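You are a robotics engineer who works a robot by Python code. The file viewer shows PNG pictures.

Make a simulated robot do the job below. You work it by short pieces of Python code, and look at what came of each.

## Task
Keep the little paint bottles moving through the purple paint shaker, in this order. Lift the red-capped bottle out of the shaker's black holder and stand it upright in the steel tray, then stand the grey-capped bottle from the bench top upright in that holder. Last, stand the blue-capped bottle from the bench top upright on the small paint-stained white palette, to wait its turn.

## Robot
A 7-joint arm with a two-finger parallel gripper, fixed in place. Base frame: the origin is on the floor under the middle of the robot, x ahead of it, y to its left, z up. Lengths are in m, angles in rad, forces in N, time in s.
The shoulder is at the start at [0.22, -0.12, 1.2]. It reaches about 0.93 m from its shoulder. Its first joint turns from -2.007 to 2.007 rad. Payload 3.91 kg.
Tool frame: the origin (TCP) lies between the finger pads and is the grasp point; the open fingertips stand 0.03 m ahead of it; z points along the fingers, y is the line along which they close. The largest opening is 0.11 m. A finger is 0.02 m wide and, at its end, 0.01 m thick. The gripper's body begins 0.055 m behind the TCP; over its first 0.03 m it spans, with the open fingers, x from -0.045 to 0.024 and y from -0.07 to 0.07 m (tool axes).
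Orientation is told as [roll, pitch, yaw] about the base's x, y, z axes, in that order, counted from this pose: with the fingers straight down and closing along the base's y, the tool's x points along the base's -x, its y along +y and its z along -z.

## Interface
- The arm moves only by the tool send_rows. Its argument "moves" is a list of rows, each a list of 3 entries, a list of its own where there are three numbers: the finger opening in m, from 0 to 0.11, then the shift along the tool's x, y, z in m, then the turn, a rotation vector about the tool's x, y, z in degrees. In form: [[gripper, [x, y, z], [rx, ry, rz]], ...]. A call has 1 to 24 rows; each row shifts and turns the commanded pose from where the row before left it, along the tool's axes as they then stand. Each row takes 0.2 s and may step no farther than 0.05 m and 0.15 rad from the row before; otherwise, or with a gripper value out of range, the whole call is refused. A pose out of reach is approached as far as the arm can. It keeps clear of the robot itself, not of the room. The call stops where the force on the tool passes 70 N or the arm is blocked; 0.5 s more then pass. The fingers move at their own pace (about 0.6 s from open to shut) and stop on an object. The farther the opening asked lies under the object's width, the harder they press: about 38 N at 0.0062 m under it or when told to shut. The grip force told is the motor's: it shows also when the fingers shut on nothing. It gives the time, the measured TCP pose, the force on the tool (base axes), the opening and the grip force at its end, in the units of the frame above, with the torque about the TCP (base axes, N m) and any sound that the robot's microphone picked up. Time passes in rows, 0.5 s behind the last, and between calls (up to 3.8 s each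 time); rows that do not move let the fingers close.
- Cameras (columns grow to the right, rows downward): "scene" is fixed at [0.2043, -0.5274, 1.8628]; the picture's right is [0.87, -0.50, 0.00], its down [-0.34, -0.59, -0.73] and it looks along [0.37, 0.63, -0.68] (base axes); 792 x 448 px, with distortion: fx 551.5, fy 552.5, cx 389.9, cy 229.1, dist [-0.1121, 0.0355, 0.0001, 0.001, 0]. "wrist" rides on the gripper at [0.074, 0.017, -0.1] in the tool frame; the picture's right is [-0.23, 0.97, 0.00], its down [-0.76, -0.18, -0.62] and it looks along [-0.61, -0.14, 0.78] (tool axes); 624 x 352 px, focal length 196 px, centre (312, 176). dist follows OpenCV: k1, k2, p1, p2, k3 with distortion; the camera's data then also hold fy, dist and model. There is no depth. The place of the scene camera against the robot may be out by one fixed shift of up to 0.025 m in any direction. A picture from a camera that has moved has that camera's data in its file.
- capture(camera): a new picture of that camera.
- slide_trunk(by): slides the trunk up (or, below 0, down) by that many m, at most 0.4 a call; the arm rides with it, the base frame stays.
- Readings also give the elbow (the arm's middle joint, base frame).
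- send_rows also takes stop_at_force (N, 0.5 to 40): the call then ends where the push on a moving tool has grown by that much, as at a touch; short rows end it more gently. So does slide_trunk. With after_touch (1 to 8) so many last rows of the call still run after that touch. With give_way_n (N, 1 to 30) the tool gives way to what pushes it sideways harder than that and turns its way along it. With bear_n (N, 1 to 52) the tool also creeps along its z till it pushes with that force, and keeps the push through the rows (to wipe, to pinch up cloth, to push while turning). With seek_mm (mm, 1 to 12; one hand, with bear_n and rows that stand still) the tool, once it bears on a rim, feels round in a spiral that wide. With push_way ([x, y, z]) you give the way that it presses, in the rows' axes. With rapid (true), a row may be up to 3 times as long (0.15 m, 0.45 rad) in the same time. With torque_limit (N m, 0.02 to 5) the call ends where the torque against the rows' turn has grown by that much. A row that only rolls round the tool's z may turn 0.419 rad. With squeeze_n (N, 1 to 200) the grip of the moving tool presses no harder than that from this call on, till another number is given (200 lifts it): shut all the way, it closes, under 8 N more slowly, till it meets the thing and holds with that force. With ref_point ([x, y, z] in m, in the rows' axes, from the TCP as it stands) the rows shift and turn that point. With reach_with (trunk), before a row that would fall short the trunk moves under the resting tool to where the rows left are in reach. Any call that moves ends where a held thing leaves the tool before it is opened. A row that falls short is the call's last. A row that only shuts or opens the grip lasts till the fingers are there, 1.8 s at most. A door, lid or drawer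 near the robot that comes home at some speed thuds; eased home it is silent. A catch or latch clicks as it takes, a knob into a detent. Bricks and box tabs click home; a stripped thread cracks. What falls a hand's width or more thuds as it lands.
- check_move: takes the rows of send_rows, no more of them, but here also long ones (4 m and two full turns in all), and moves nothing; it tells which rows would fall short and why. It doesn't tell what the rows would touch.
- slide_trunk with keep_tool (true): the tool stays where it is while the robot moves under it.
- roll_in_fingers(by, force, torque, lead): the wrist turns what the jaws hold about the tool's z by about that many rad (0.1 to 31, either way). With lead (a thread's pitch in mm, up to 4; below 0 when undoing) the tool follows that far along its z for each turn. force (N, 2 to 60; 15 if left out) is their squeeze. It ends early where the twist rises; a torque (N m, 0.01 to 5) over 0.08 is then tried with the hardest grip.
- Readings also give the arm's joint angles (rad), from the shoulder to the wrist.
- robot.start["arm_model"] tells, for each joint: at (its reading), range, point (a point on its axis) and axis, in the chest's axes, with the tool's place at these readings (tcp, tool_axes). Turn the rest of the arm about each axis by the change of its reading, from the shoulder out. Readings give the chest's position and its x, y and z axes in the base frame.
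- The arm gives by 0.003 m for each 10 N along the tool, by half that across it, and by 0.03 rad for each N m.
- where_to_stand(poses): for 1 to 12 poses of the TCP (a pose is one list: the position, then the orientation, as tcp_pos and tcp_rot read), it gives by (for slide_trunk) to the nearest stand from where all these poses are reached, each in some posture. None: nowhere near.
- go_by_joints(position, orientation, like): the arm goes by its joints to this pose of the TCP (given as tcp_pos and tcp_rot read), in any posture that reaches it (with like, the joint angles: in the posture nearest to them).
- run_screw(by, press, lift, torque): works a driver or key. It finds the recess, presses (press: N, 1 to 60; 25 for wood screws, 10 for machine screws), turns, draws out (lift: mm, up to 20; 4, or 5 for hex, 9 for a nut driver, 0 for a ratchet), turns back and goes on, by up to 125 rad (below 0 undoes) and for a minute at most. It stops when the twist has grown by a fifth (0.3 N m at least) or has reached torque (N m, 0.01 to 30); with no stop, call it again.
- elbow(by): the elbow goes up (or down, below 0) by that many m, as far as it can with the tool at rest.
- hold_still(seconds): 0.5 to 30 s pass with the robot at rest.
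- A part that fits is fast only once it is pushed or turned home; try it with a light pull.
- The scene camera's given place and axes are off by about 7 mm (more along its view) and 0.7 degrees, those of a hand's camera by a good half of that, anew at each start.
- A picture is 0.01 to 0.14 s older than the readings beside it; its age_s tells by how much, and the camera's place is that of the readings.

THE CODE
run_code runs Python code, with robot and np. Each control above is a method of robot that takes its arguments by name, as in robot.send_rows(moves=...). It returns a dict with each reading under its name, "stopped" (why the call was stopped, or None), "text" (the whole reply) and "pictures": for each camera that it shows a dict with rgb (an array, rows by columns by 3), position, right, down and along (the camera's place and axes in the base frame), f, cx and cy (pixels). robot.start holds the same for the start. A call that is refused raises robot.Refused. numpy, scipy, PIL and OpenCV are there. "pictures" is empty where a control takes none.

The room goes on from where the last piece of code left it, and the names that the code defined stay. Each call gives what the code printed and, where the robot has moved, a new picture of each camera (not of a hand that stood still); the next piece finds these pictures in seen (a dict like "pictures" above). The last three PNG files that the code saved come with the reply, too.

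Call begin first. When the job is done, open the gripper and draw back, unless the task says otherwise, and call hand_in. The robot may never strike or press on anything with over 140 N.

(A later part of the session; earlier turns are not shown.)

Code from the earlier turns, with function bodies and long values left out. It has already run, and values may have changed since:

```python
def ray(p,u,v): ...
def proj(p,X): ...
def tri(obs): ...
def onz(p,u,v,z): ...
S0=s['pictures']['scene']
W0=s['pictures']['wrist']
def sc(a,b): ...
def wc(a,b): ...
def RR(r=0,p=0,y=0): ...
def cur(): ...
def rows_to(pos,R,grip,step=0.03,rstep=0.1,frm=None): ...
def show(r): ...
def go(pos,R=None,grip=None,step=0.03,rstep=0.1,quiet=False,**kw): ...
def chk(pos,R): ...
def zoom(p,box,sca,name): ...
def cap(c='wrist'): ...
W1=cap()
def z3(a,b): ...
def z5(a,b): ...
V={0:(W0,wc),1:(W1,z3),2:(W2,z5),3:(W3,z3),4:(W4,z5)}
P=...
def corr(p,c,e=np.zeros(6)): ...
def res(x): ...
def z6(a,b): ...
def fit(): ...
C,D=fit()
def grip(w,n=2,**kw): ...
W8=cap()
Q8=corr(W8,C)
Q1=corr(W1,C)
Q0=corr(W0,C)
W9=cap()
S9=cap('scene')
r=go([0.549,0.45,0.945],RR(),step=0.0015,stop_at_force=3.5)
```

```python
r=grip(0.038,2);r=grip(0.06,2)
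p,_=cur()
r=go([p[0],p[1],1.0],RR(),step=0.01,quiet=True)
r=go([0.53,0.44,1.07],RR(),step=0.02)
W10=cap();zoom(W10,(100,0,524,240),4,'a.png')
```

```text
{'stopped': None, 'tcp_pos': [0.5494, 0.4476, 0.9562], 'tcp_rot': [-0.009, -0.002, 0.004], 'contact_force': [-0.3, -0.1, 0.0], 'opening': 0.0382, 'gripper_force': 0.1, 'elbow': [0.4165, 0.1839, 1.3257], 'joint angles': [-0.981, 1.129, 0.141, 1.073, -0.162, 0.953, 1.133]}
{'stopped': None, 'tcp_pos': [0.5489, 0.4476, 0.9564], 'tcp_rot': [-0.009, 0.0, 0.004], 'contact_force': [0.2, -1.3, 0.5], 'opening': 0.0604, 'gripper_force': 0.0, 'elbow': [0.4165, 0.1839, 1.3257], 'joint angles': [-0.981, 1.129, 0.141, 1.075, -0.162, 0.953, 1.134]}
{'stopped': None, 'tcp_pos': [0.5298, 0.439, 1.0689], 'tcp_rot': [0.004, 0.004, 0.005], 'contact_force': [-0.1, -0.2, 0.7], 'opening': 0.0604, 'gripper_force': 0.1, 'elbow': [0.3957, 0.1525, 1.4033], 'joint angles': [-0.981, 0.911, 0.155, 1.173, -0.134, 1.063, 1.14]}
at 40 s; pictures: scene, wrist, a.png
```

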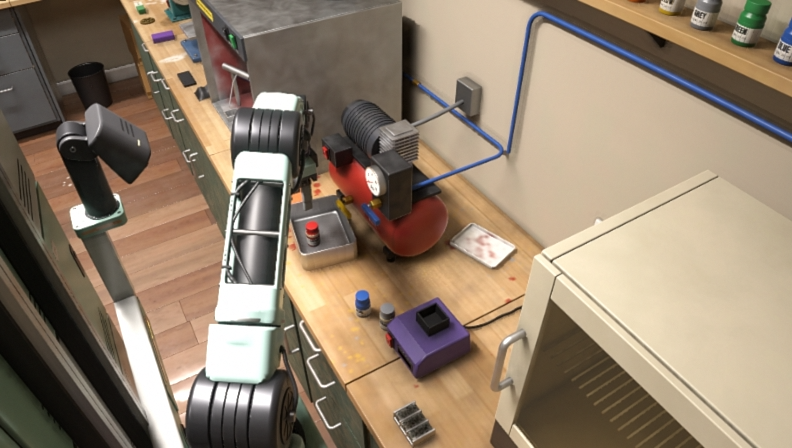

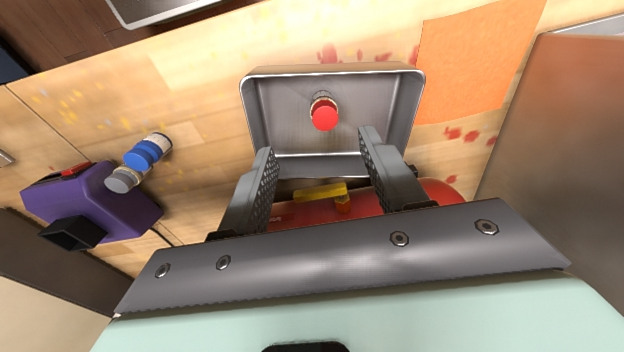

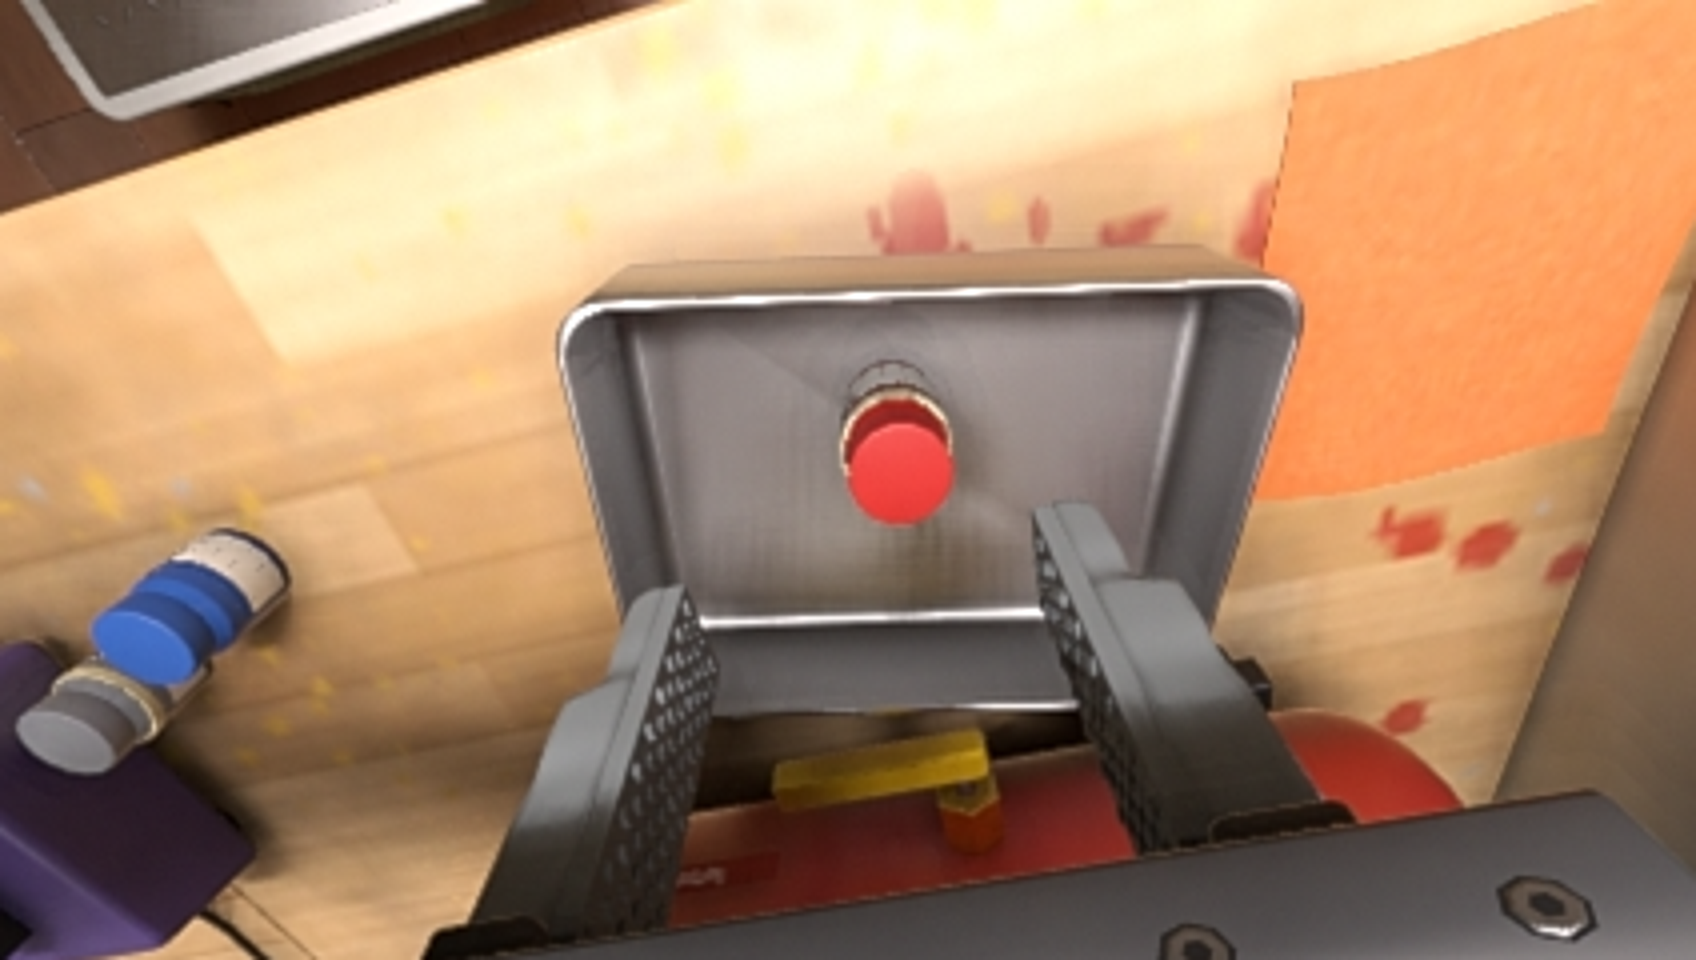

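```python
r=go([0.51,0.40,1.08],RR(),quiet=True)
r=go([0.52,0.13,1.08],RR(),quiet=True)
chk([0.58,0.126,1.03],RR(0,0,np.pi/2))
r=go([0.57,0.126,1.07],RR(0,0,np.pi/2),quiet=True)
r=go([0.58,0.126,1.0],RR(0,0,np.pi/2),step=0.015)
robot.hold_still(seconds=0.5)
W11=cap();zoom(W11,(150,0,474,220),5,'a.png')
```

```text
every row is in reach
{'stopped': None, 'tcp_pos': [0.5786, 0.1245, 1.0017], 'tcp_rot': [-0.002, 0.004, 1.57], 'contact_force': [1.3, -0.2, -0.4], 'opening': 0.0604, 'gripper_force': 0.0, 'elbow': [0.4639, -0.0353, 1.4845], 'joint angles': [-0.274, 0.644, 0.407, 2.072, -0.508, 0.524, -0.513]}
at 49 s; pictures: scene, wrist, a.png
```

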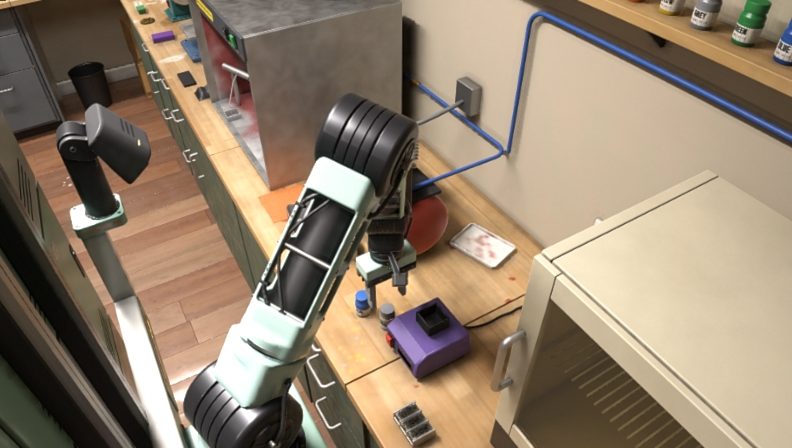

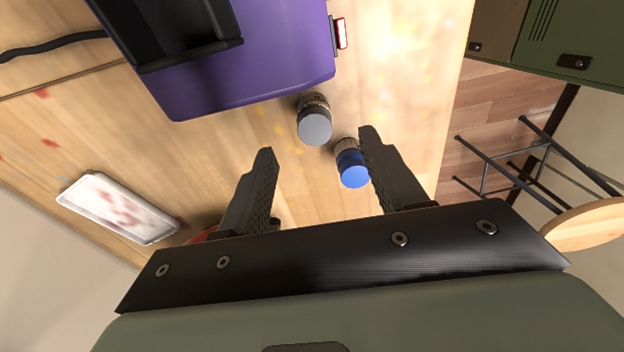

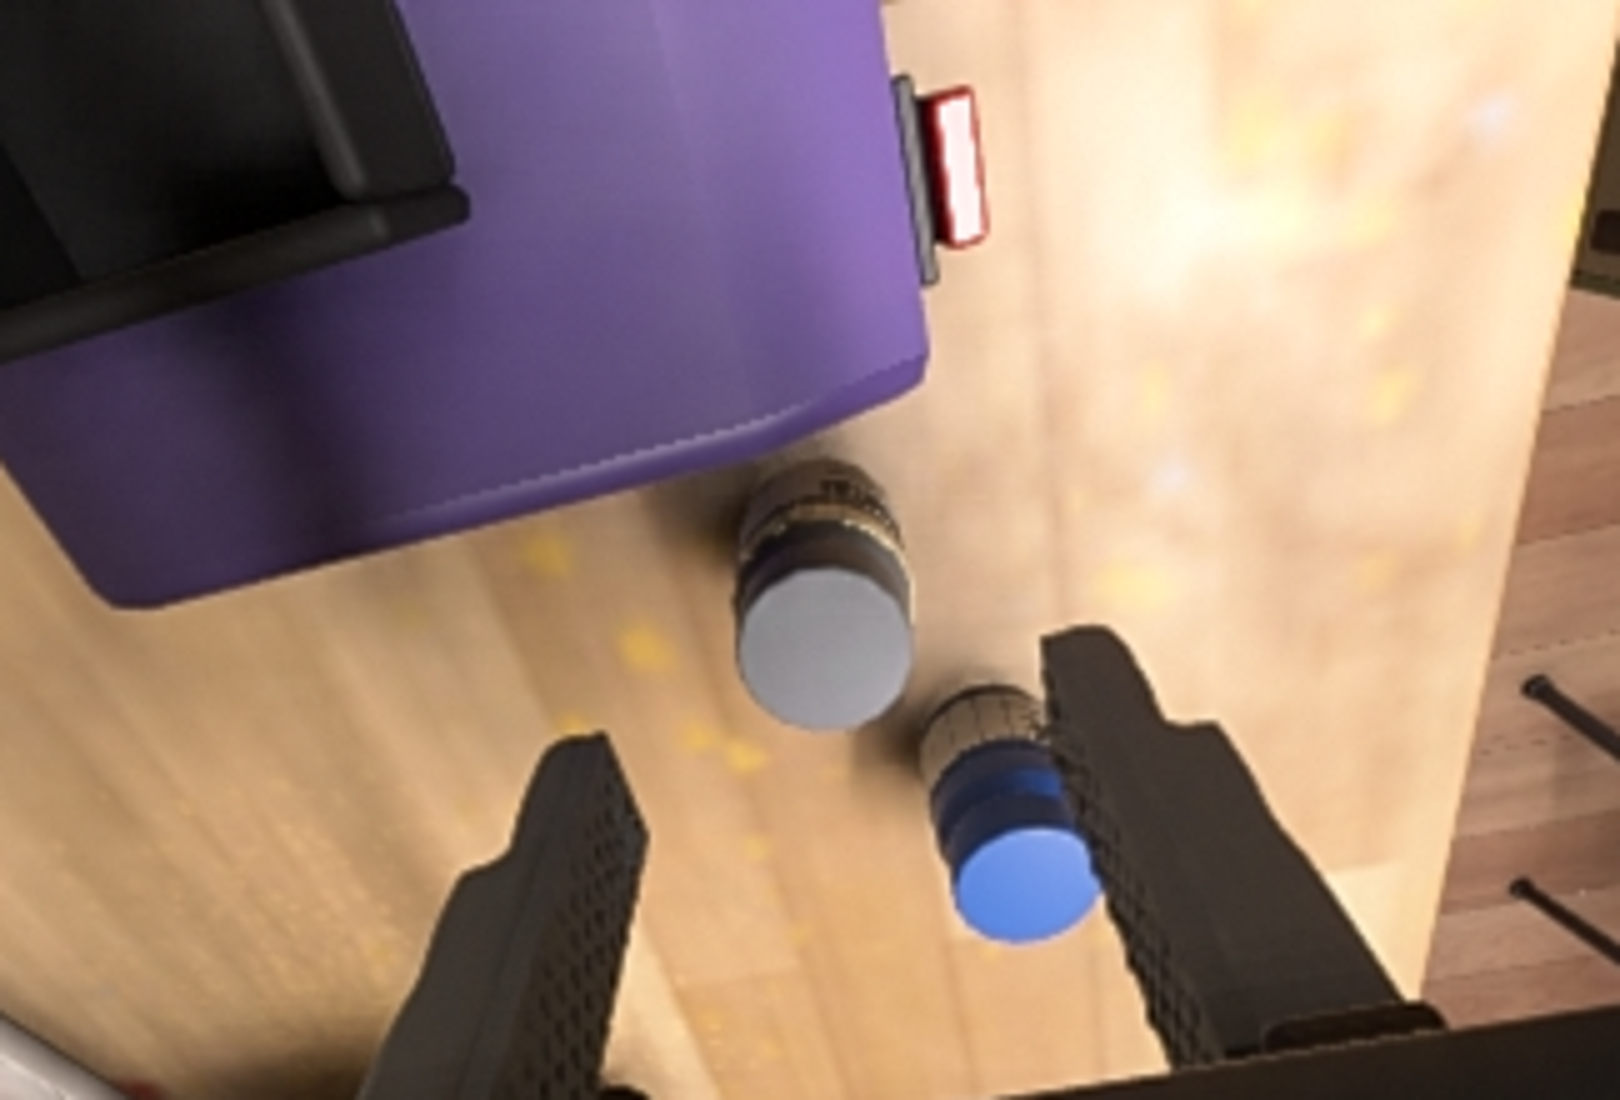

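```python
V[6]=(W11,z5);V[7]=(W8,z3)
P['grey'][6]=(825,648);P['blue'][6]=(1027,884);P['yel'][6]=(546,553)
P['grey'][7]=(422,542);P['blue'][7]=(480,478);P['seam'][7]=(139,281);P['spotA'][7]=(240,499)
C,D=fit()
Q=corr(W11,C);print(onz(Q,*z5(825,648),D['grey'][2]),onz(Q,*z5(738,648),D['grey'][2]),onz(Q,*z5(912,648),D['grey'][2]))
```

```text
[-0.0016 -0.0012  0.0071 -0.0015 -0.0009  0.0038 -0.0007  0.0004 -0.0009] 18.821477917937216 [ 0.4  0.6  0.3 -0.7 -0.3  0.1  0.6  0.5  0.1  0.3 -0.4 -0.2  0.4 -2.
 -0.3  0.3]
red [0.6307 0.0299 1.0187]
grey [0.5801 0.1253 0.9378]
blue [0.5511 0.1853 0.937 ]
spotA [ 0.5518 -0.0363  0.8815]
spotS [0.8533 0.0445 0.8796]
spotB [0.9071 0.0923 0.8785]
yel [0.6404 0.1151 0.88  ]
h-- [0.6073 0.0056 0.9842]
h++ [0.6542 0.0539 0.9859]
seam [0.4323 0.0389 0.8781]
pal [0.8883 0.1376 0.8847]
[0.5794 0.1246 0.9378] [0.5939 0.1211 0.9378] [0.5648 0.128  0.9378]
at 49 s; pictures: none, as the robot has not moved
```

```python
R90=RR(0,0,np.pi/2)
r=go([0.5798,0.125,0.954],R90,step=0.008,stop_at_force=6)
W12=cap();zoom(W12,(200,60,440,240),6,'a.png')
S12=cap('scene');zoom(S12,(340,240,460,350),8,'b.png')
```

```text
{'stopped': None, 'tcp_pos': [0.5781, 0.1262, 0.9527], 'tcp_rot': [-0.002, 0.004, 1.569], 'contact_force': [-0.9, -0.6, 0.7], 'opening': 0.0604, 'gripper_force': 0.1, 'elbow': [0.4842, -0.0096, 1.4561], 'joint angles': [-0.346, 0.749, 0.323, 2.056, -0.571, 0.424, -0.454]}
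at 52 s; pictures: scene, wrist, a.png, b.png
```

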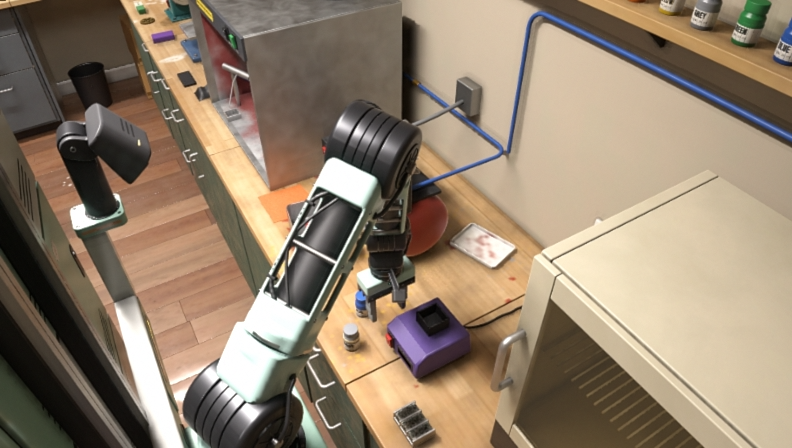

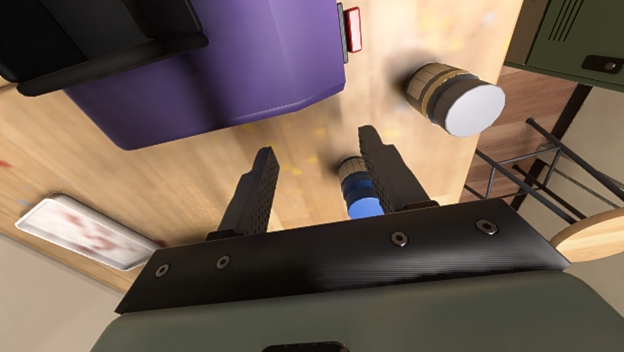

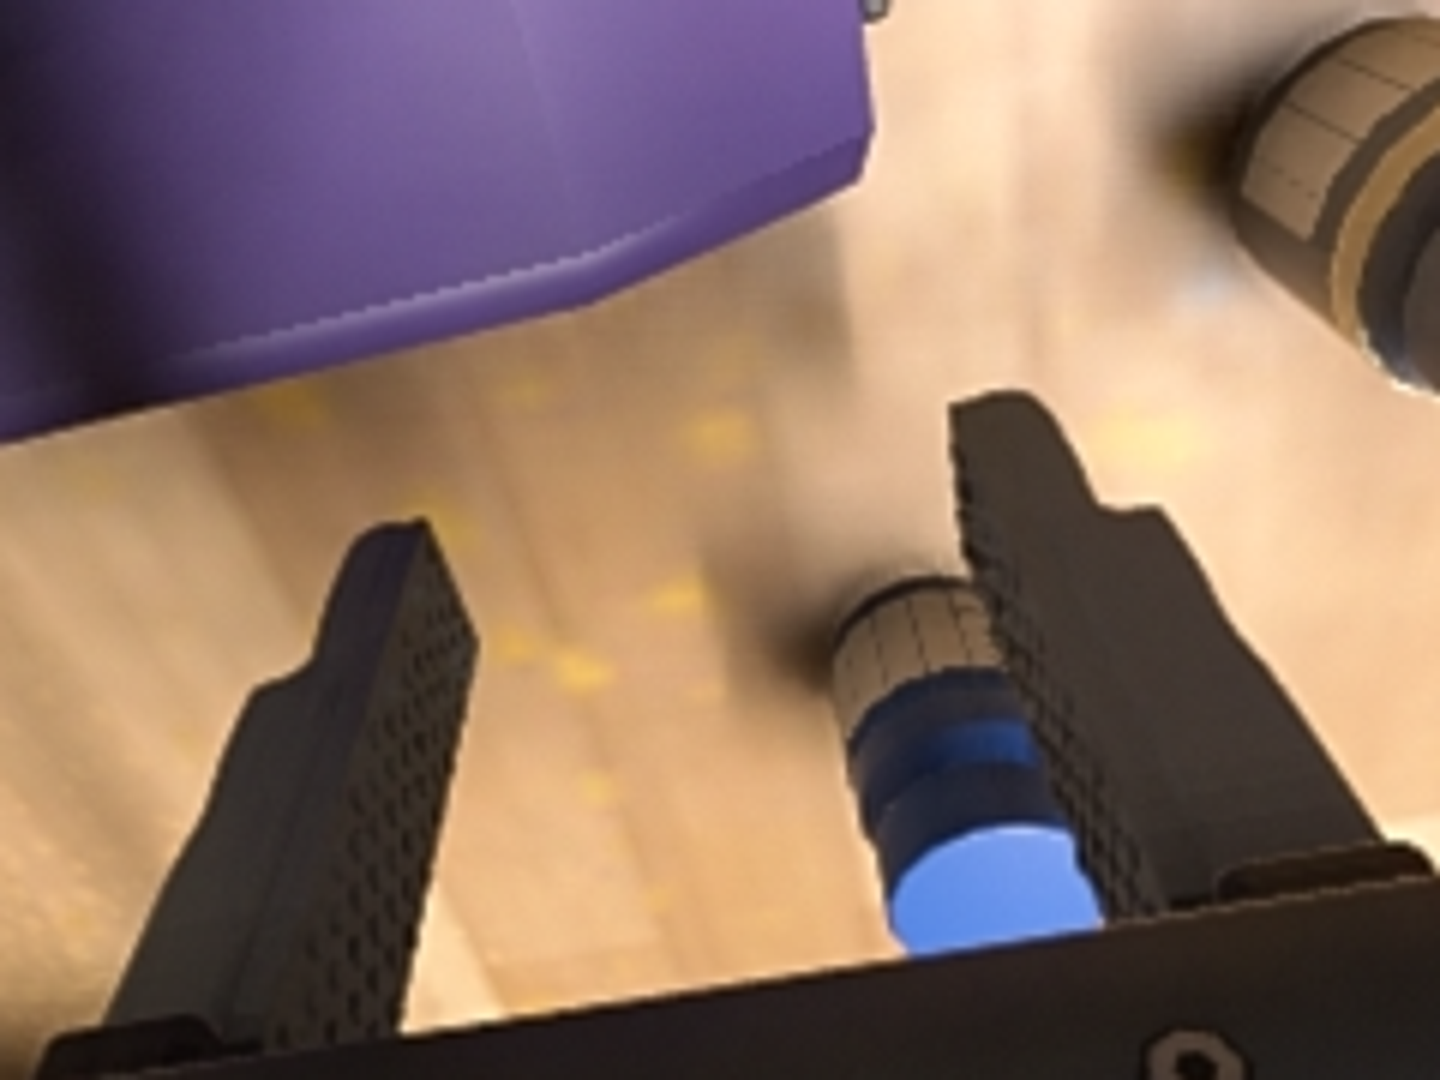

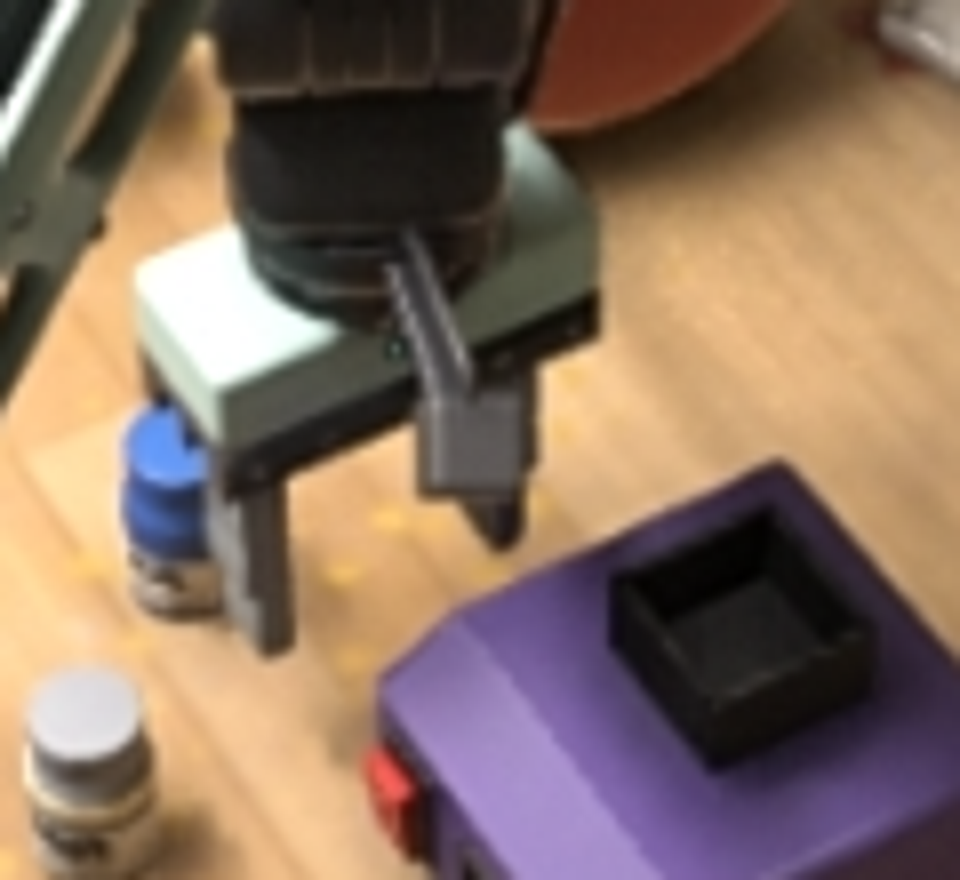

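```python
print(r['text'])
r=go([0.578,0.126,1.01],R90,step=0.012)
Wa=cap()
r=robot.hold_still(seconds=1.5);print(r['text'])
Wb=cap();zoom(Wb,(0,0,624,352),3,'a.png')
print(onz(corr(W12,C),475,109,0.938))
Sb=cap('scene');zoom(Sb,(250,150,570,448),4,'b.png')
```

```text
t: 51.5
tcp_pos: [0.5781, 0.1262, 0.9527]
tcp_rot: [-0.002, 0.004, 1.569]
contact_force: [-0.9, -0.6, 0.7]
ft_torque: [-0.02, 0.02, 0.0]
opening: 0.0604
gripper_force: 0.1
joint angles: [-0.346, 0.749, 0.323, 2.056, -0.571, 0.424, -0.454]
elbow: [0.4842, -0.0096, 1.4561]
joints allow a turn about the tool's z of: [5.061, -3.142]
trunk travel left (down, up): [-0.775, 0.215]
chest position: [0.2219, -0.0015, 1.1996]
chest axes: [[1.0, 0.0, -0.001], [0.0, 1.0, 0.0001], [0.001, -0.0001, 1.0]]
{'stopped': None, 'tcp_pos': [0.5806, 0.1264, 1.013], 'tcp_rot': [0.007, -0.001, 1.569], 'contact_force': [0.2, 1.3, -0.5], 'opening': 0.0604, 'gripper_force': 0.0, 'elbow': [0.4598, -0.0421, 1.4877], 'joint angles': [-0.251, 0.63, 0.435, 2.059, -0.483, 0.555, -0.541]}
t: 54.5
tcp_pos: [0.5806, 0.1263, 1.0129]
tcp_rot: [0.007, -0.001, 1.569]
contact_force: [-0.6, -0.1, -0.3]
mean force: [0.2, 0.05, 0.0]
ft_torque: [0.0, 0.02, 0.03]
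opening: 0.0604
gripper_force: 0.0
joint angles: [-0.251, 0.63, 0.435, 2.058, -0.483, 0.555, -0.541]
elbow: [0.4598, -0.0421, 1.4877]
trunk travel left (down, up): [-0.775, 0.215]
chest position: [0.2218, -0.0015, 1.1996]
chest axes: [[1.0, 0.0, -0.001], [0.0, 1.0, 0.0002], [0.001, -0.0002, 1.0]]
[0.4857 0.1146 0.938 ]
at 54 s; pictures: scene, wrist, a.png, b.png
```

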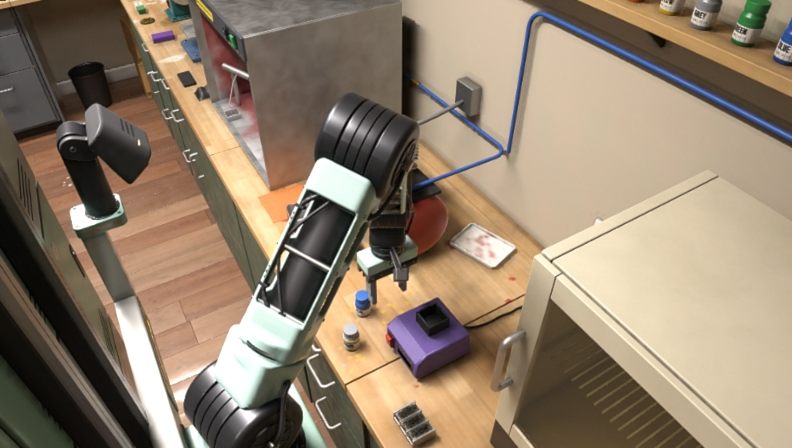

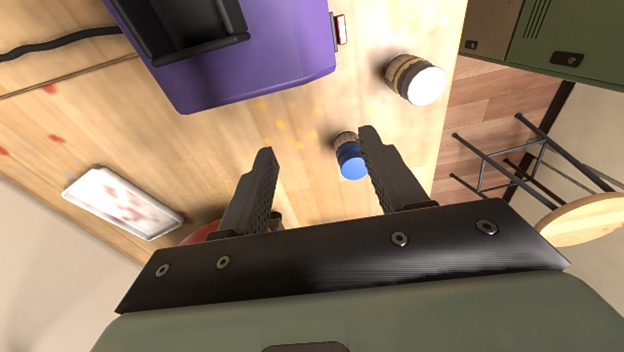

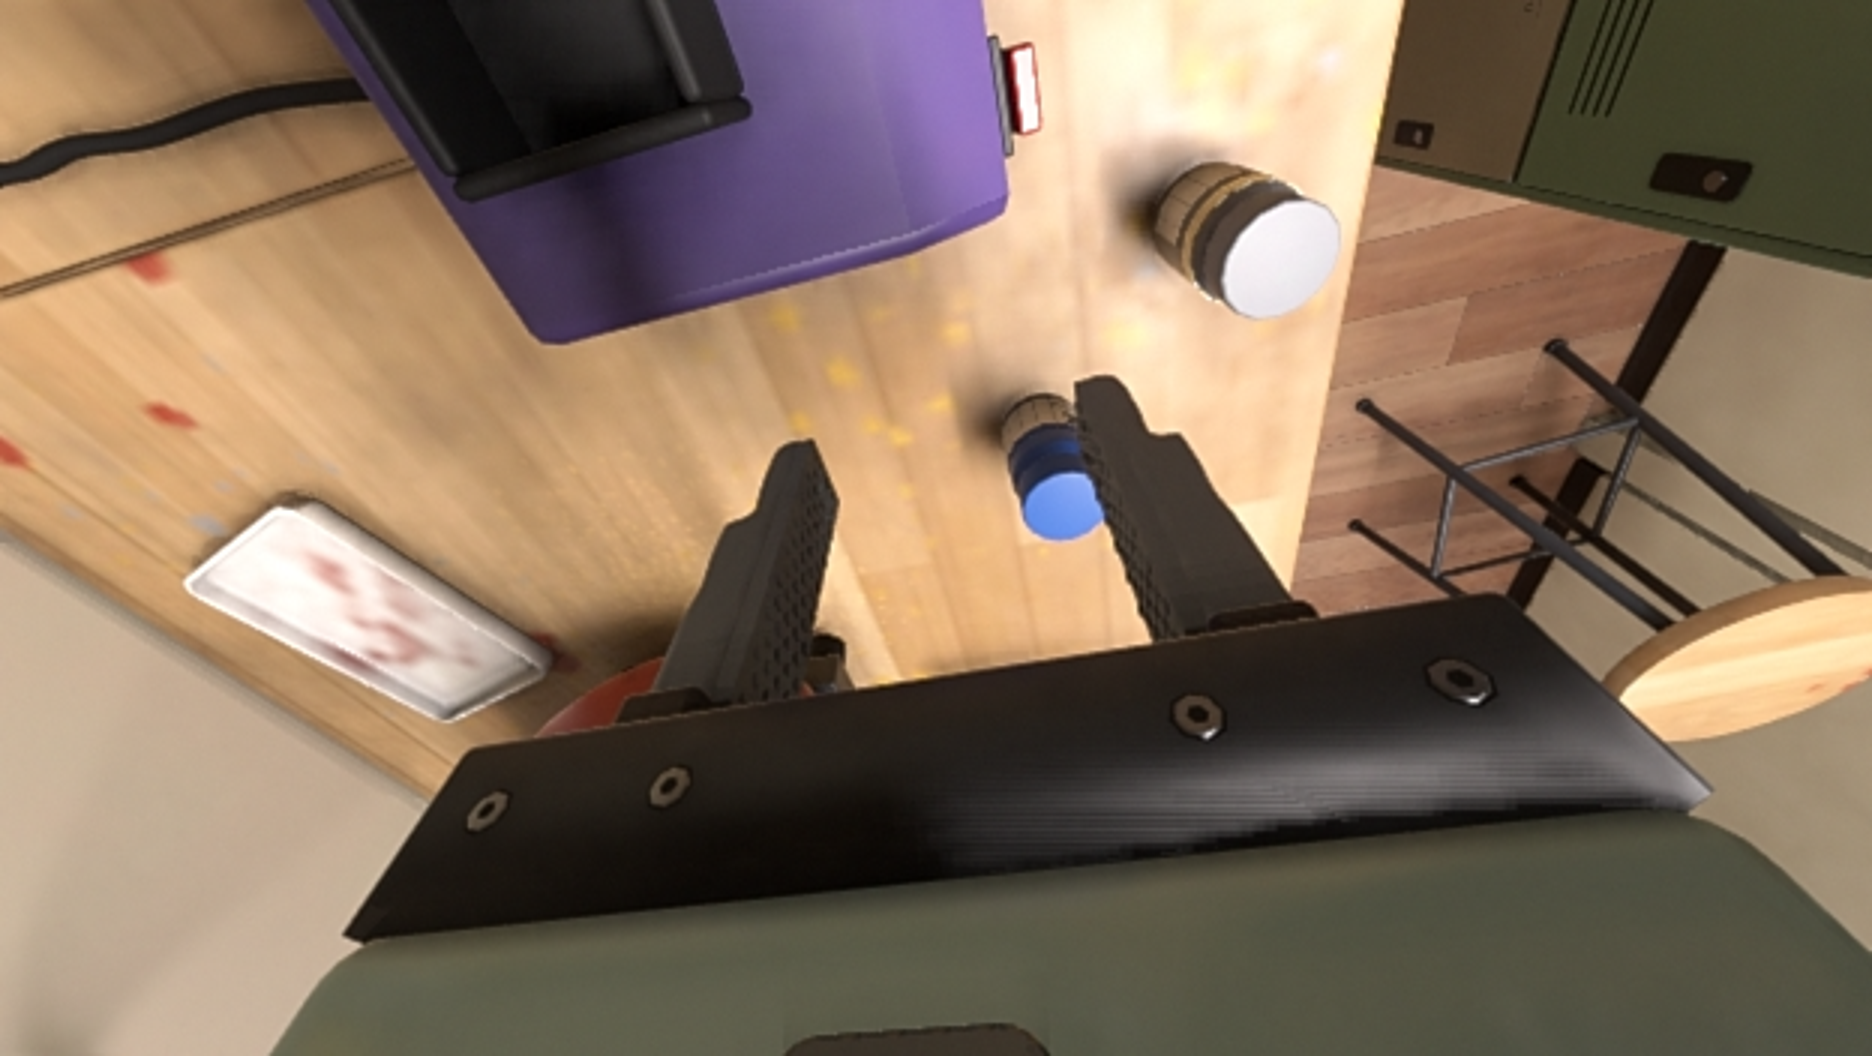

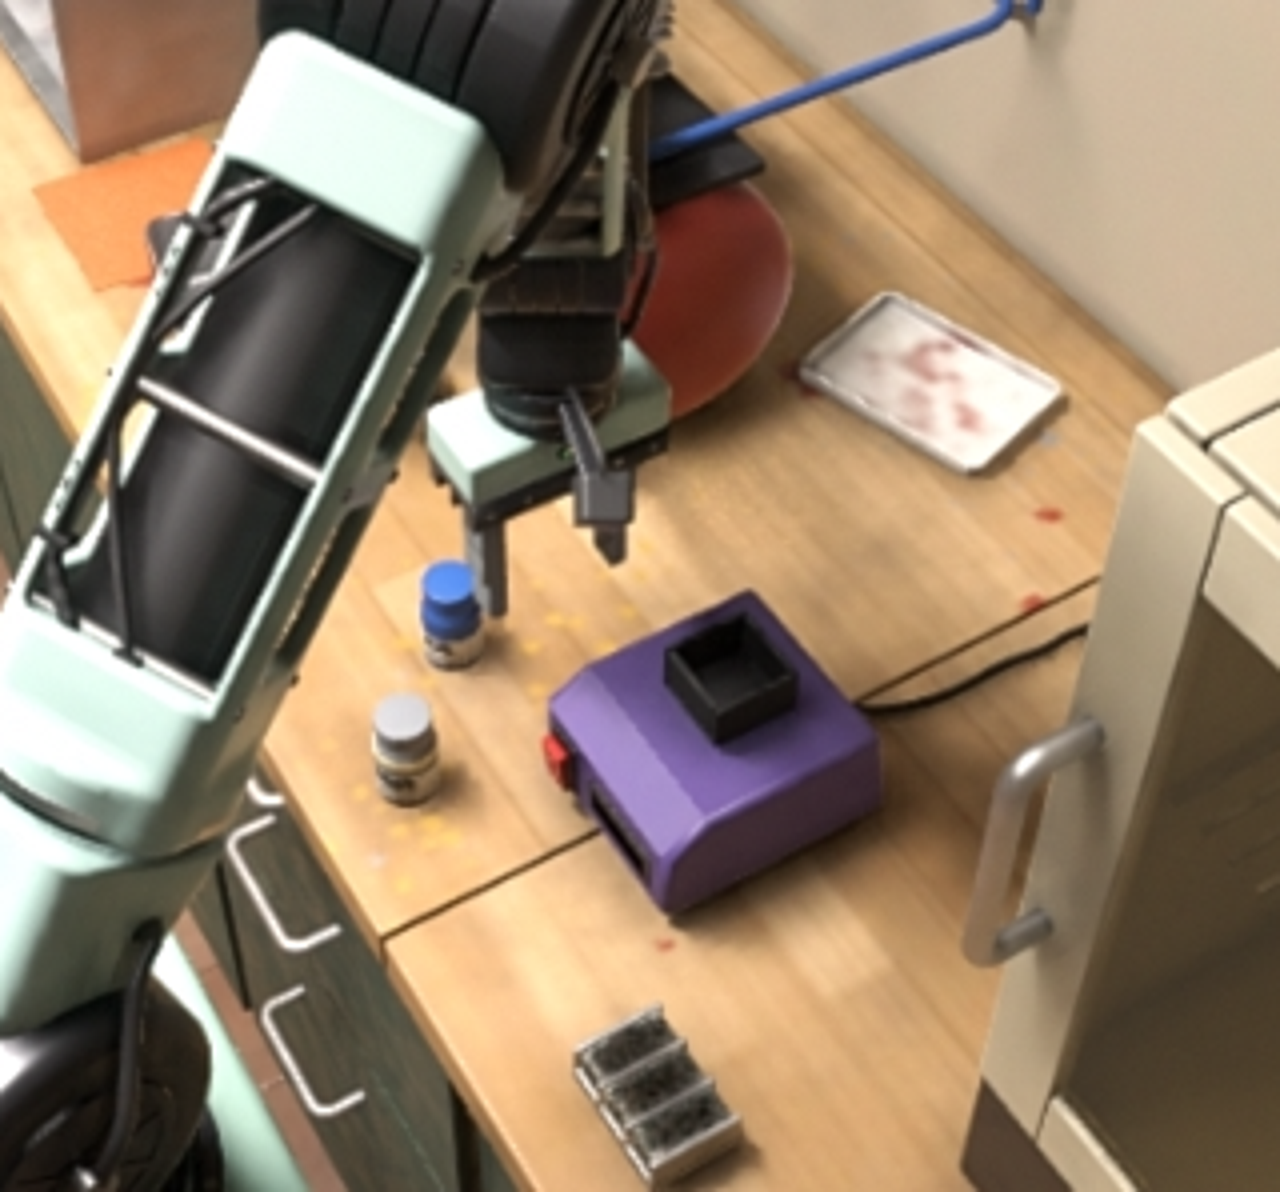

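```python
print(onz(corr(Wb,C),*z3(1281,258),0.938))
r=go([0.53,0.12,1.06],R90,quiet=True)
chk([0.486,0.115,0.954],RR())
r=go([0.486,0.115,1.03],RR(),quiet=True)
r=go([0.486,0.115,0.995],RR(),step=0.012)
robot.hold_still(seconds=0.5)
W13=cap();zoom(W13,(150,0,474,220),5,'a.png')
```

```text
[0.486  0.1153 0.938 ]
every row is in reach
{'stopped': None, 'tcp_pos': [0.4859, 0.1132, 0.995], 'tcp_rot': [0.002, -0.005, 0.003], 'contact_force': [1.1, 0.2, -0.5], 'opening': 0.0604, 'gripper_force': 0.0, 'elbow': [0.3915, 0.0208, 1.5152], 'joint angles': [-0.684, 0.511, 0.045, 2.342, -0.082, 0.286, 0.799]}
at 61 s; pictures: scene, wrist, a.png
```

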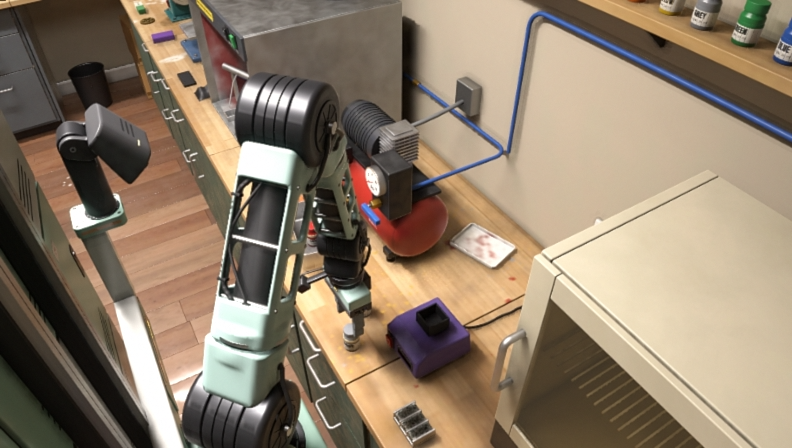

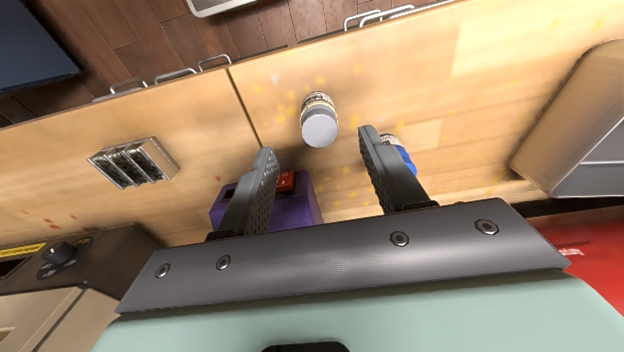

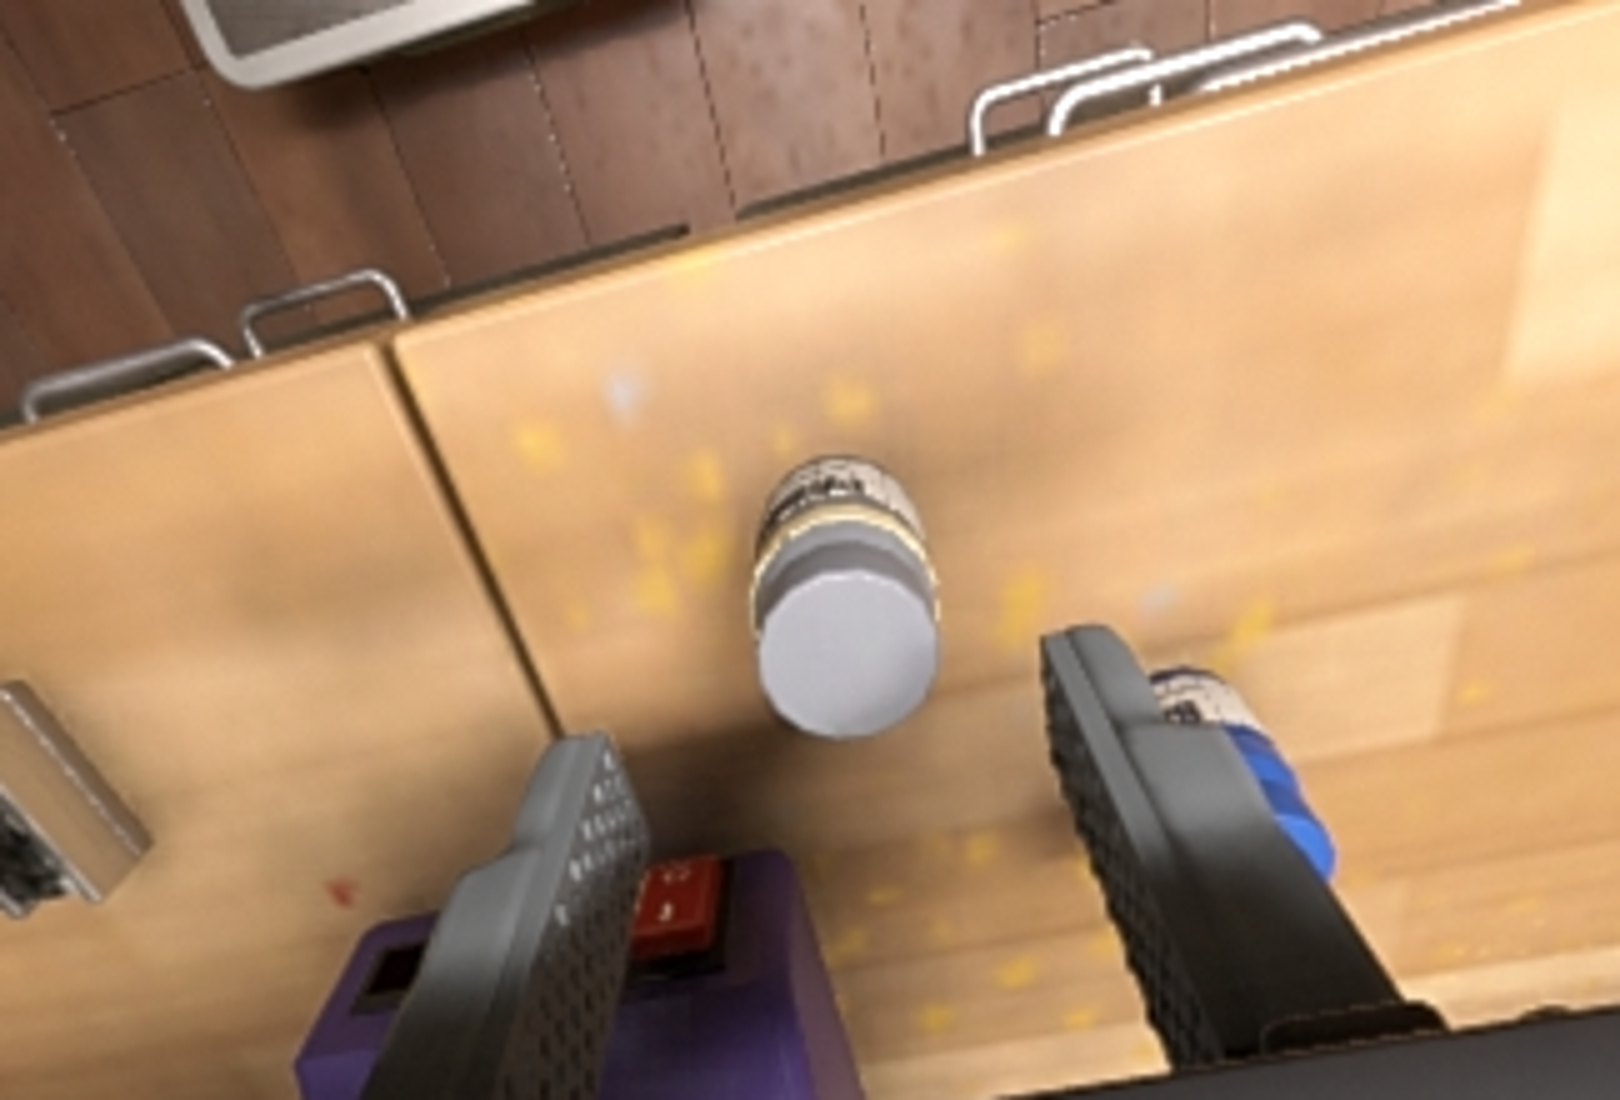

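```python
g,e=tri([(corr(Wb,C),*z3(1281,258)),(corr(W12,C),475,109),(corr(W13,C),*z5(848,654))]);print(g,e,onz(corr(W13,C),*z5(848,654),0.938))
r=go([g[0],g[1],0.954],RR(),step=0.008,stop_at_force=6)
W14=cap();zoom(W14,(200,60,440,240),6,'a.png')
```

```text
[0.4859 0.1158 0.9377] [0.0004, 0.0011, 0.0016] [0.4866 0.1172 0.938 ]
{'stopped': None, 'tcp_pos': [0.4862, 0.1163, 0.9541], 'tcp_rot': [0.001, -0.002, -0.003], 'contact_force': [0.0, -0.5, 0.7], 'opening': 0.0604, 'gripper_force': 0.0, 'elbow': [0.4141, 0.0465, 1.487], 'joint angles': [-0.709, 0.632, 0.024, 2.325, -0.082, 0.183, 0.812]}
at 63 s; pictures: scene, wrist, a.png
```

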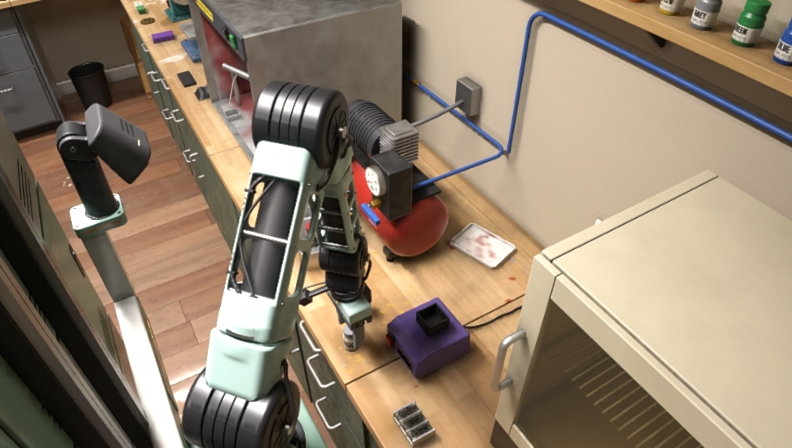

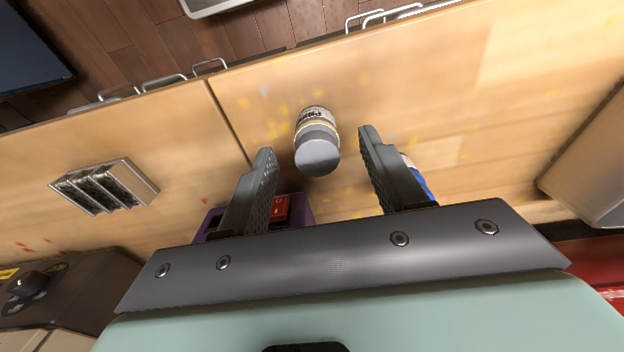

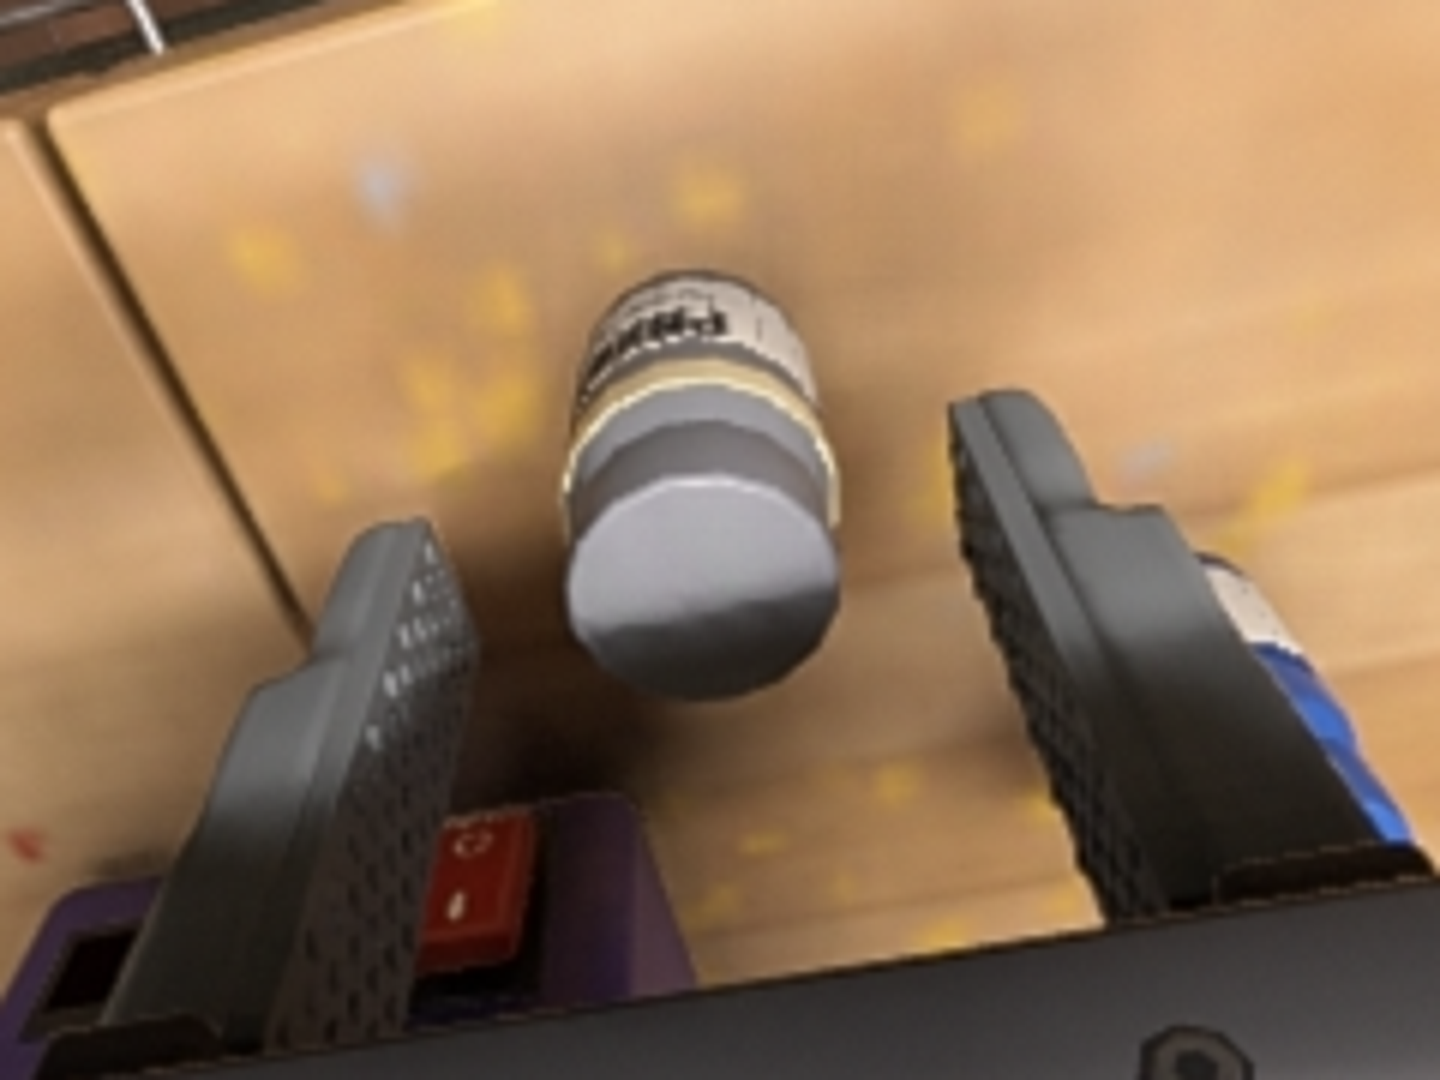

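```python
r=go([0.4855,0.1165,0.9538],RR(),quiet=True)
r=grip(0.0,4,squeeze_n=18)
zg=r['tcp_pos'][2]
if 0.025<r['opening']<0.037:
    r=go([0.4855,0.1165,0.975],RR(),step=0.007,quiet=True)
    r=go([0.4855,0.1165,1.09],RR(),step=0.02)
W15=cap();zoom(W15,(200,60,440,240),6,'a.png')
```

```text
{'stopped': None, 'tcp_pos': [0.4856, 0.118, 0.956], 'tcp_rot': [-0.005, 0.01, -0.002], 'contact_force': [-0.9, 0.2, 1.4], 'opening': 0.0324, 'gripper_force': 18.3, 'elbow': [0.4132, 0.0477, 1.4845], 'joint angles': [-0.703, 0.634, 0.03, 2.318, -0.08, 0.201, 0.806]}
{'stopped': None, 'tcp_pos': [0.4841, 0.1157, 1.0923], 'tcp_rot': [0.0, -0.004, 0.006], 'contact_force': [-0.1, -0.1, -0.7], 'opening': 0.0324, 'gripper_force': 18.0, 'elbow': [0.3244, -0.0341, 1.5608], 'joint angles': [-0.67, 0.262, 0.072, 2.299, -0.04, 0.581, 0.764]}
at 69 s; pictures: scene, wrist, a.png
```

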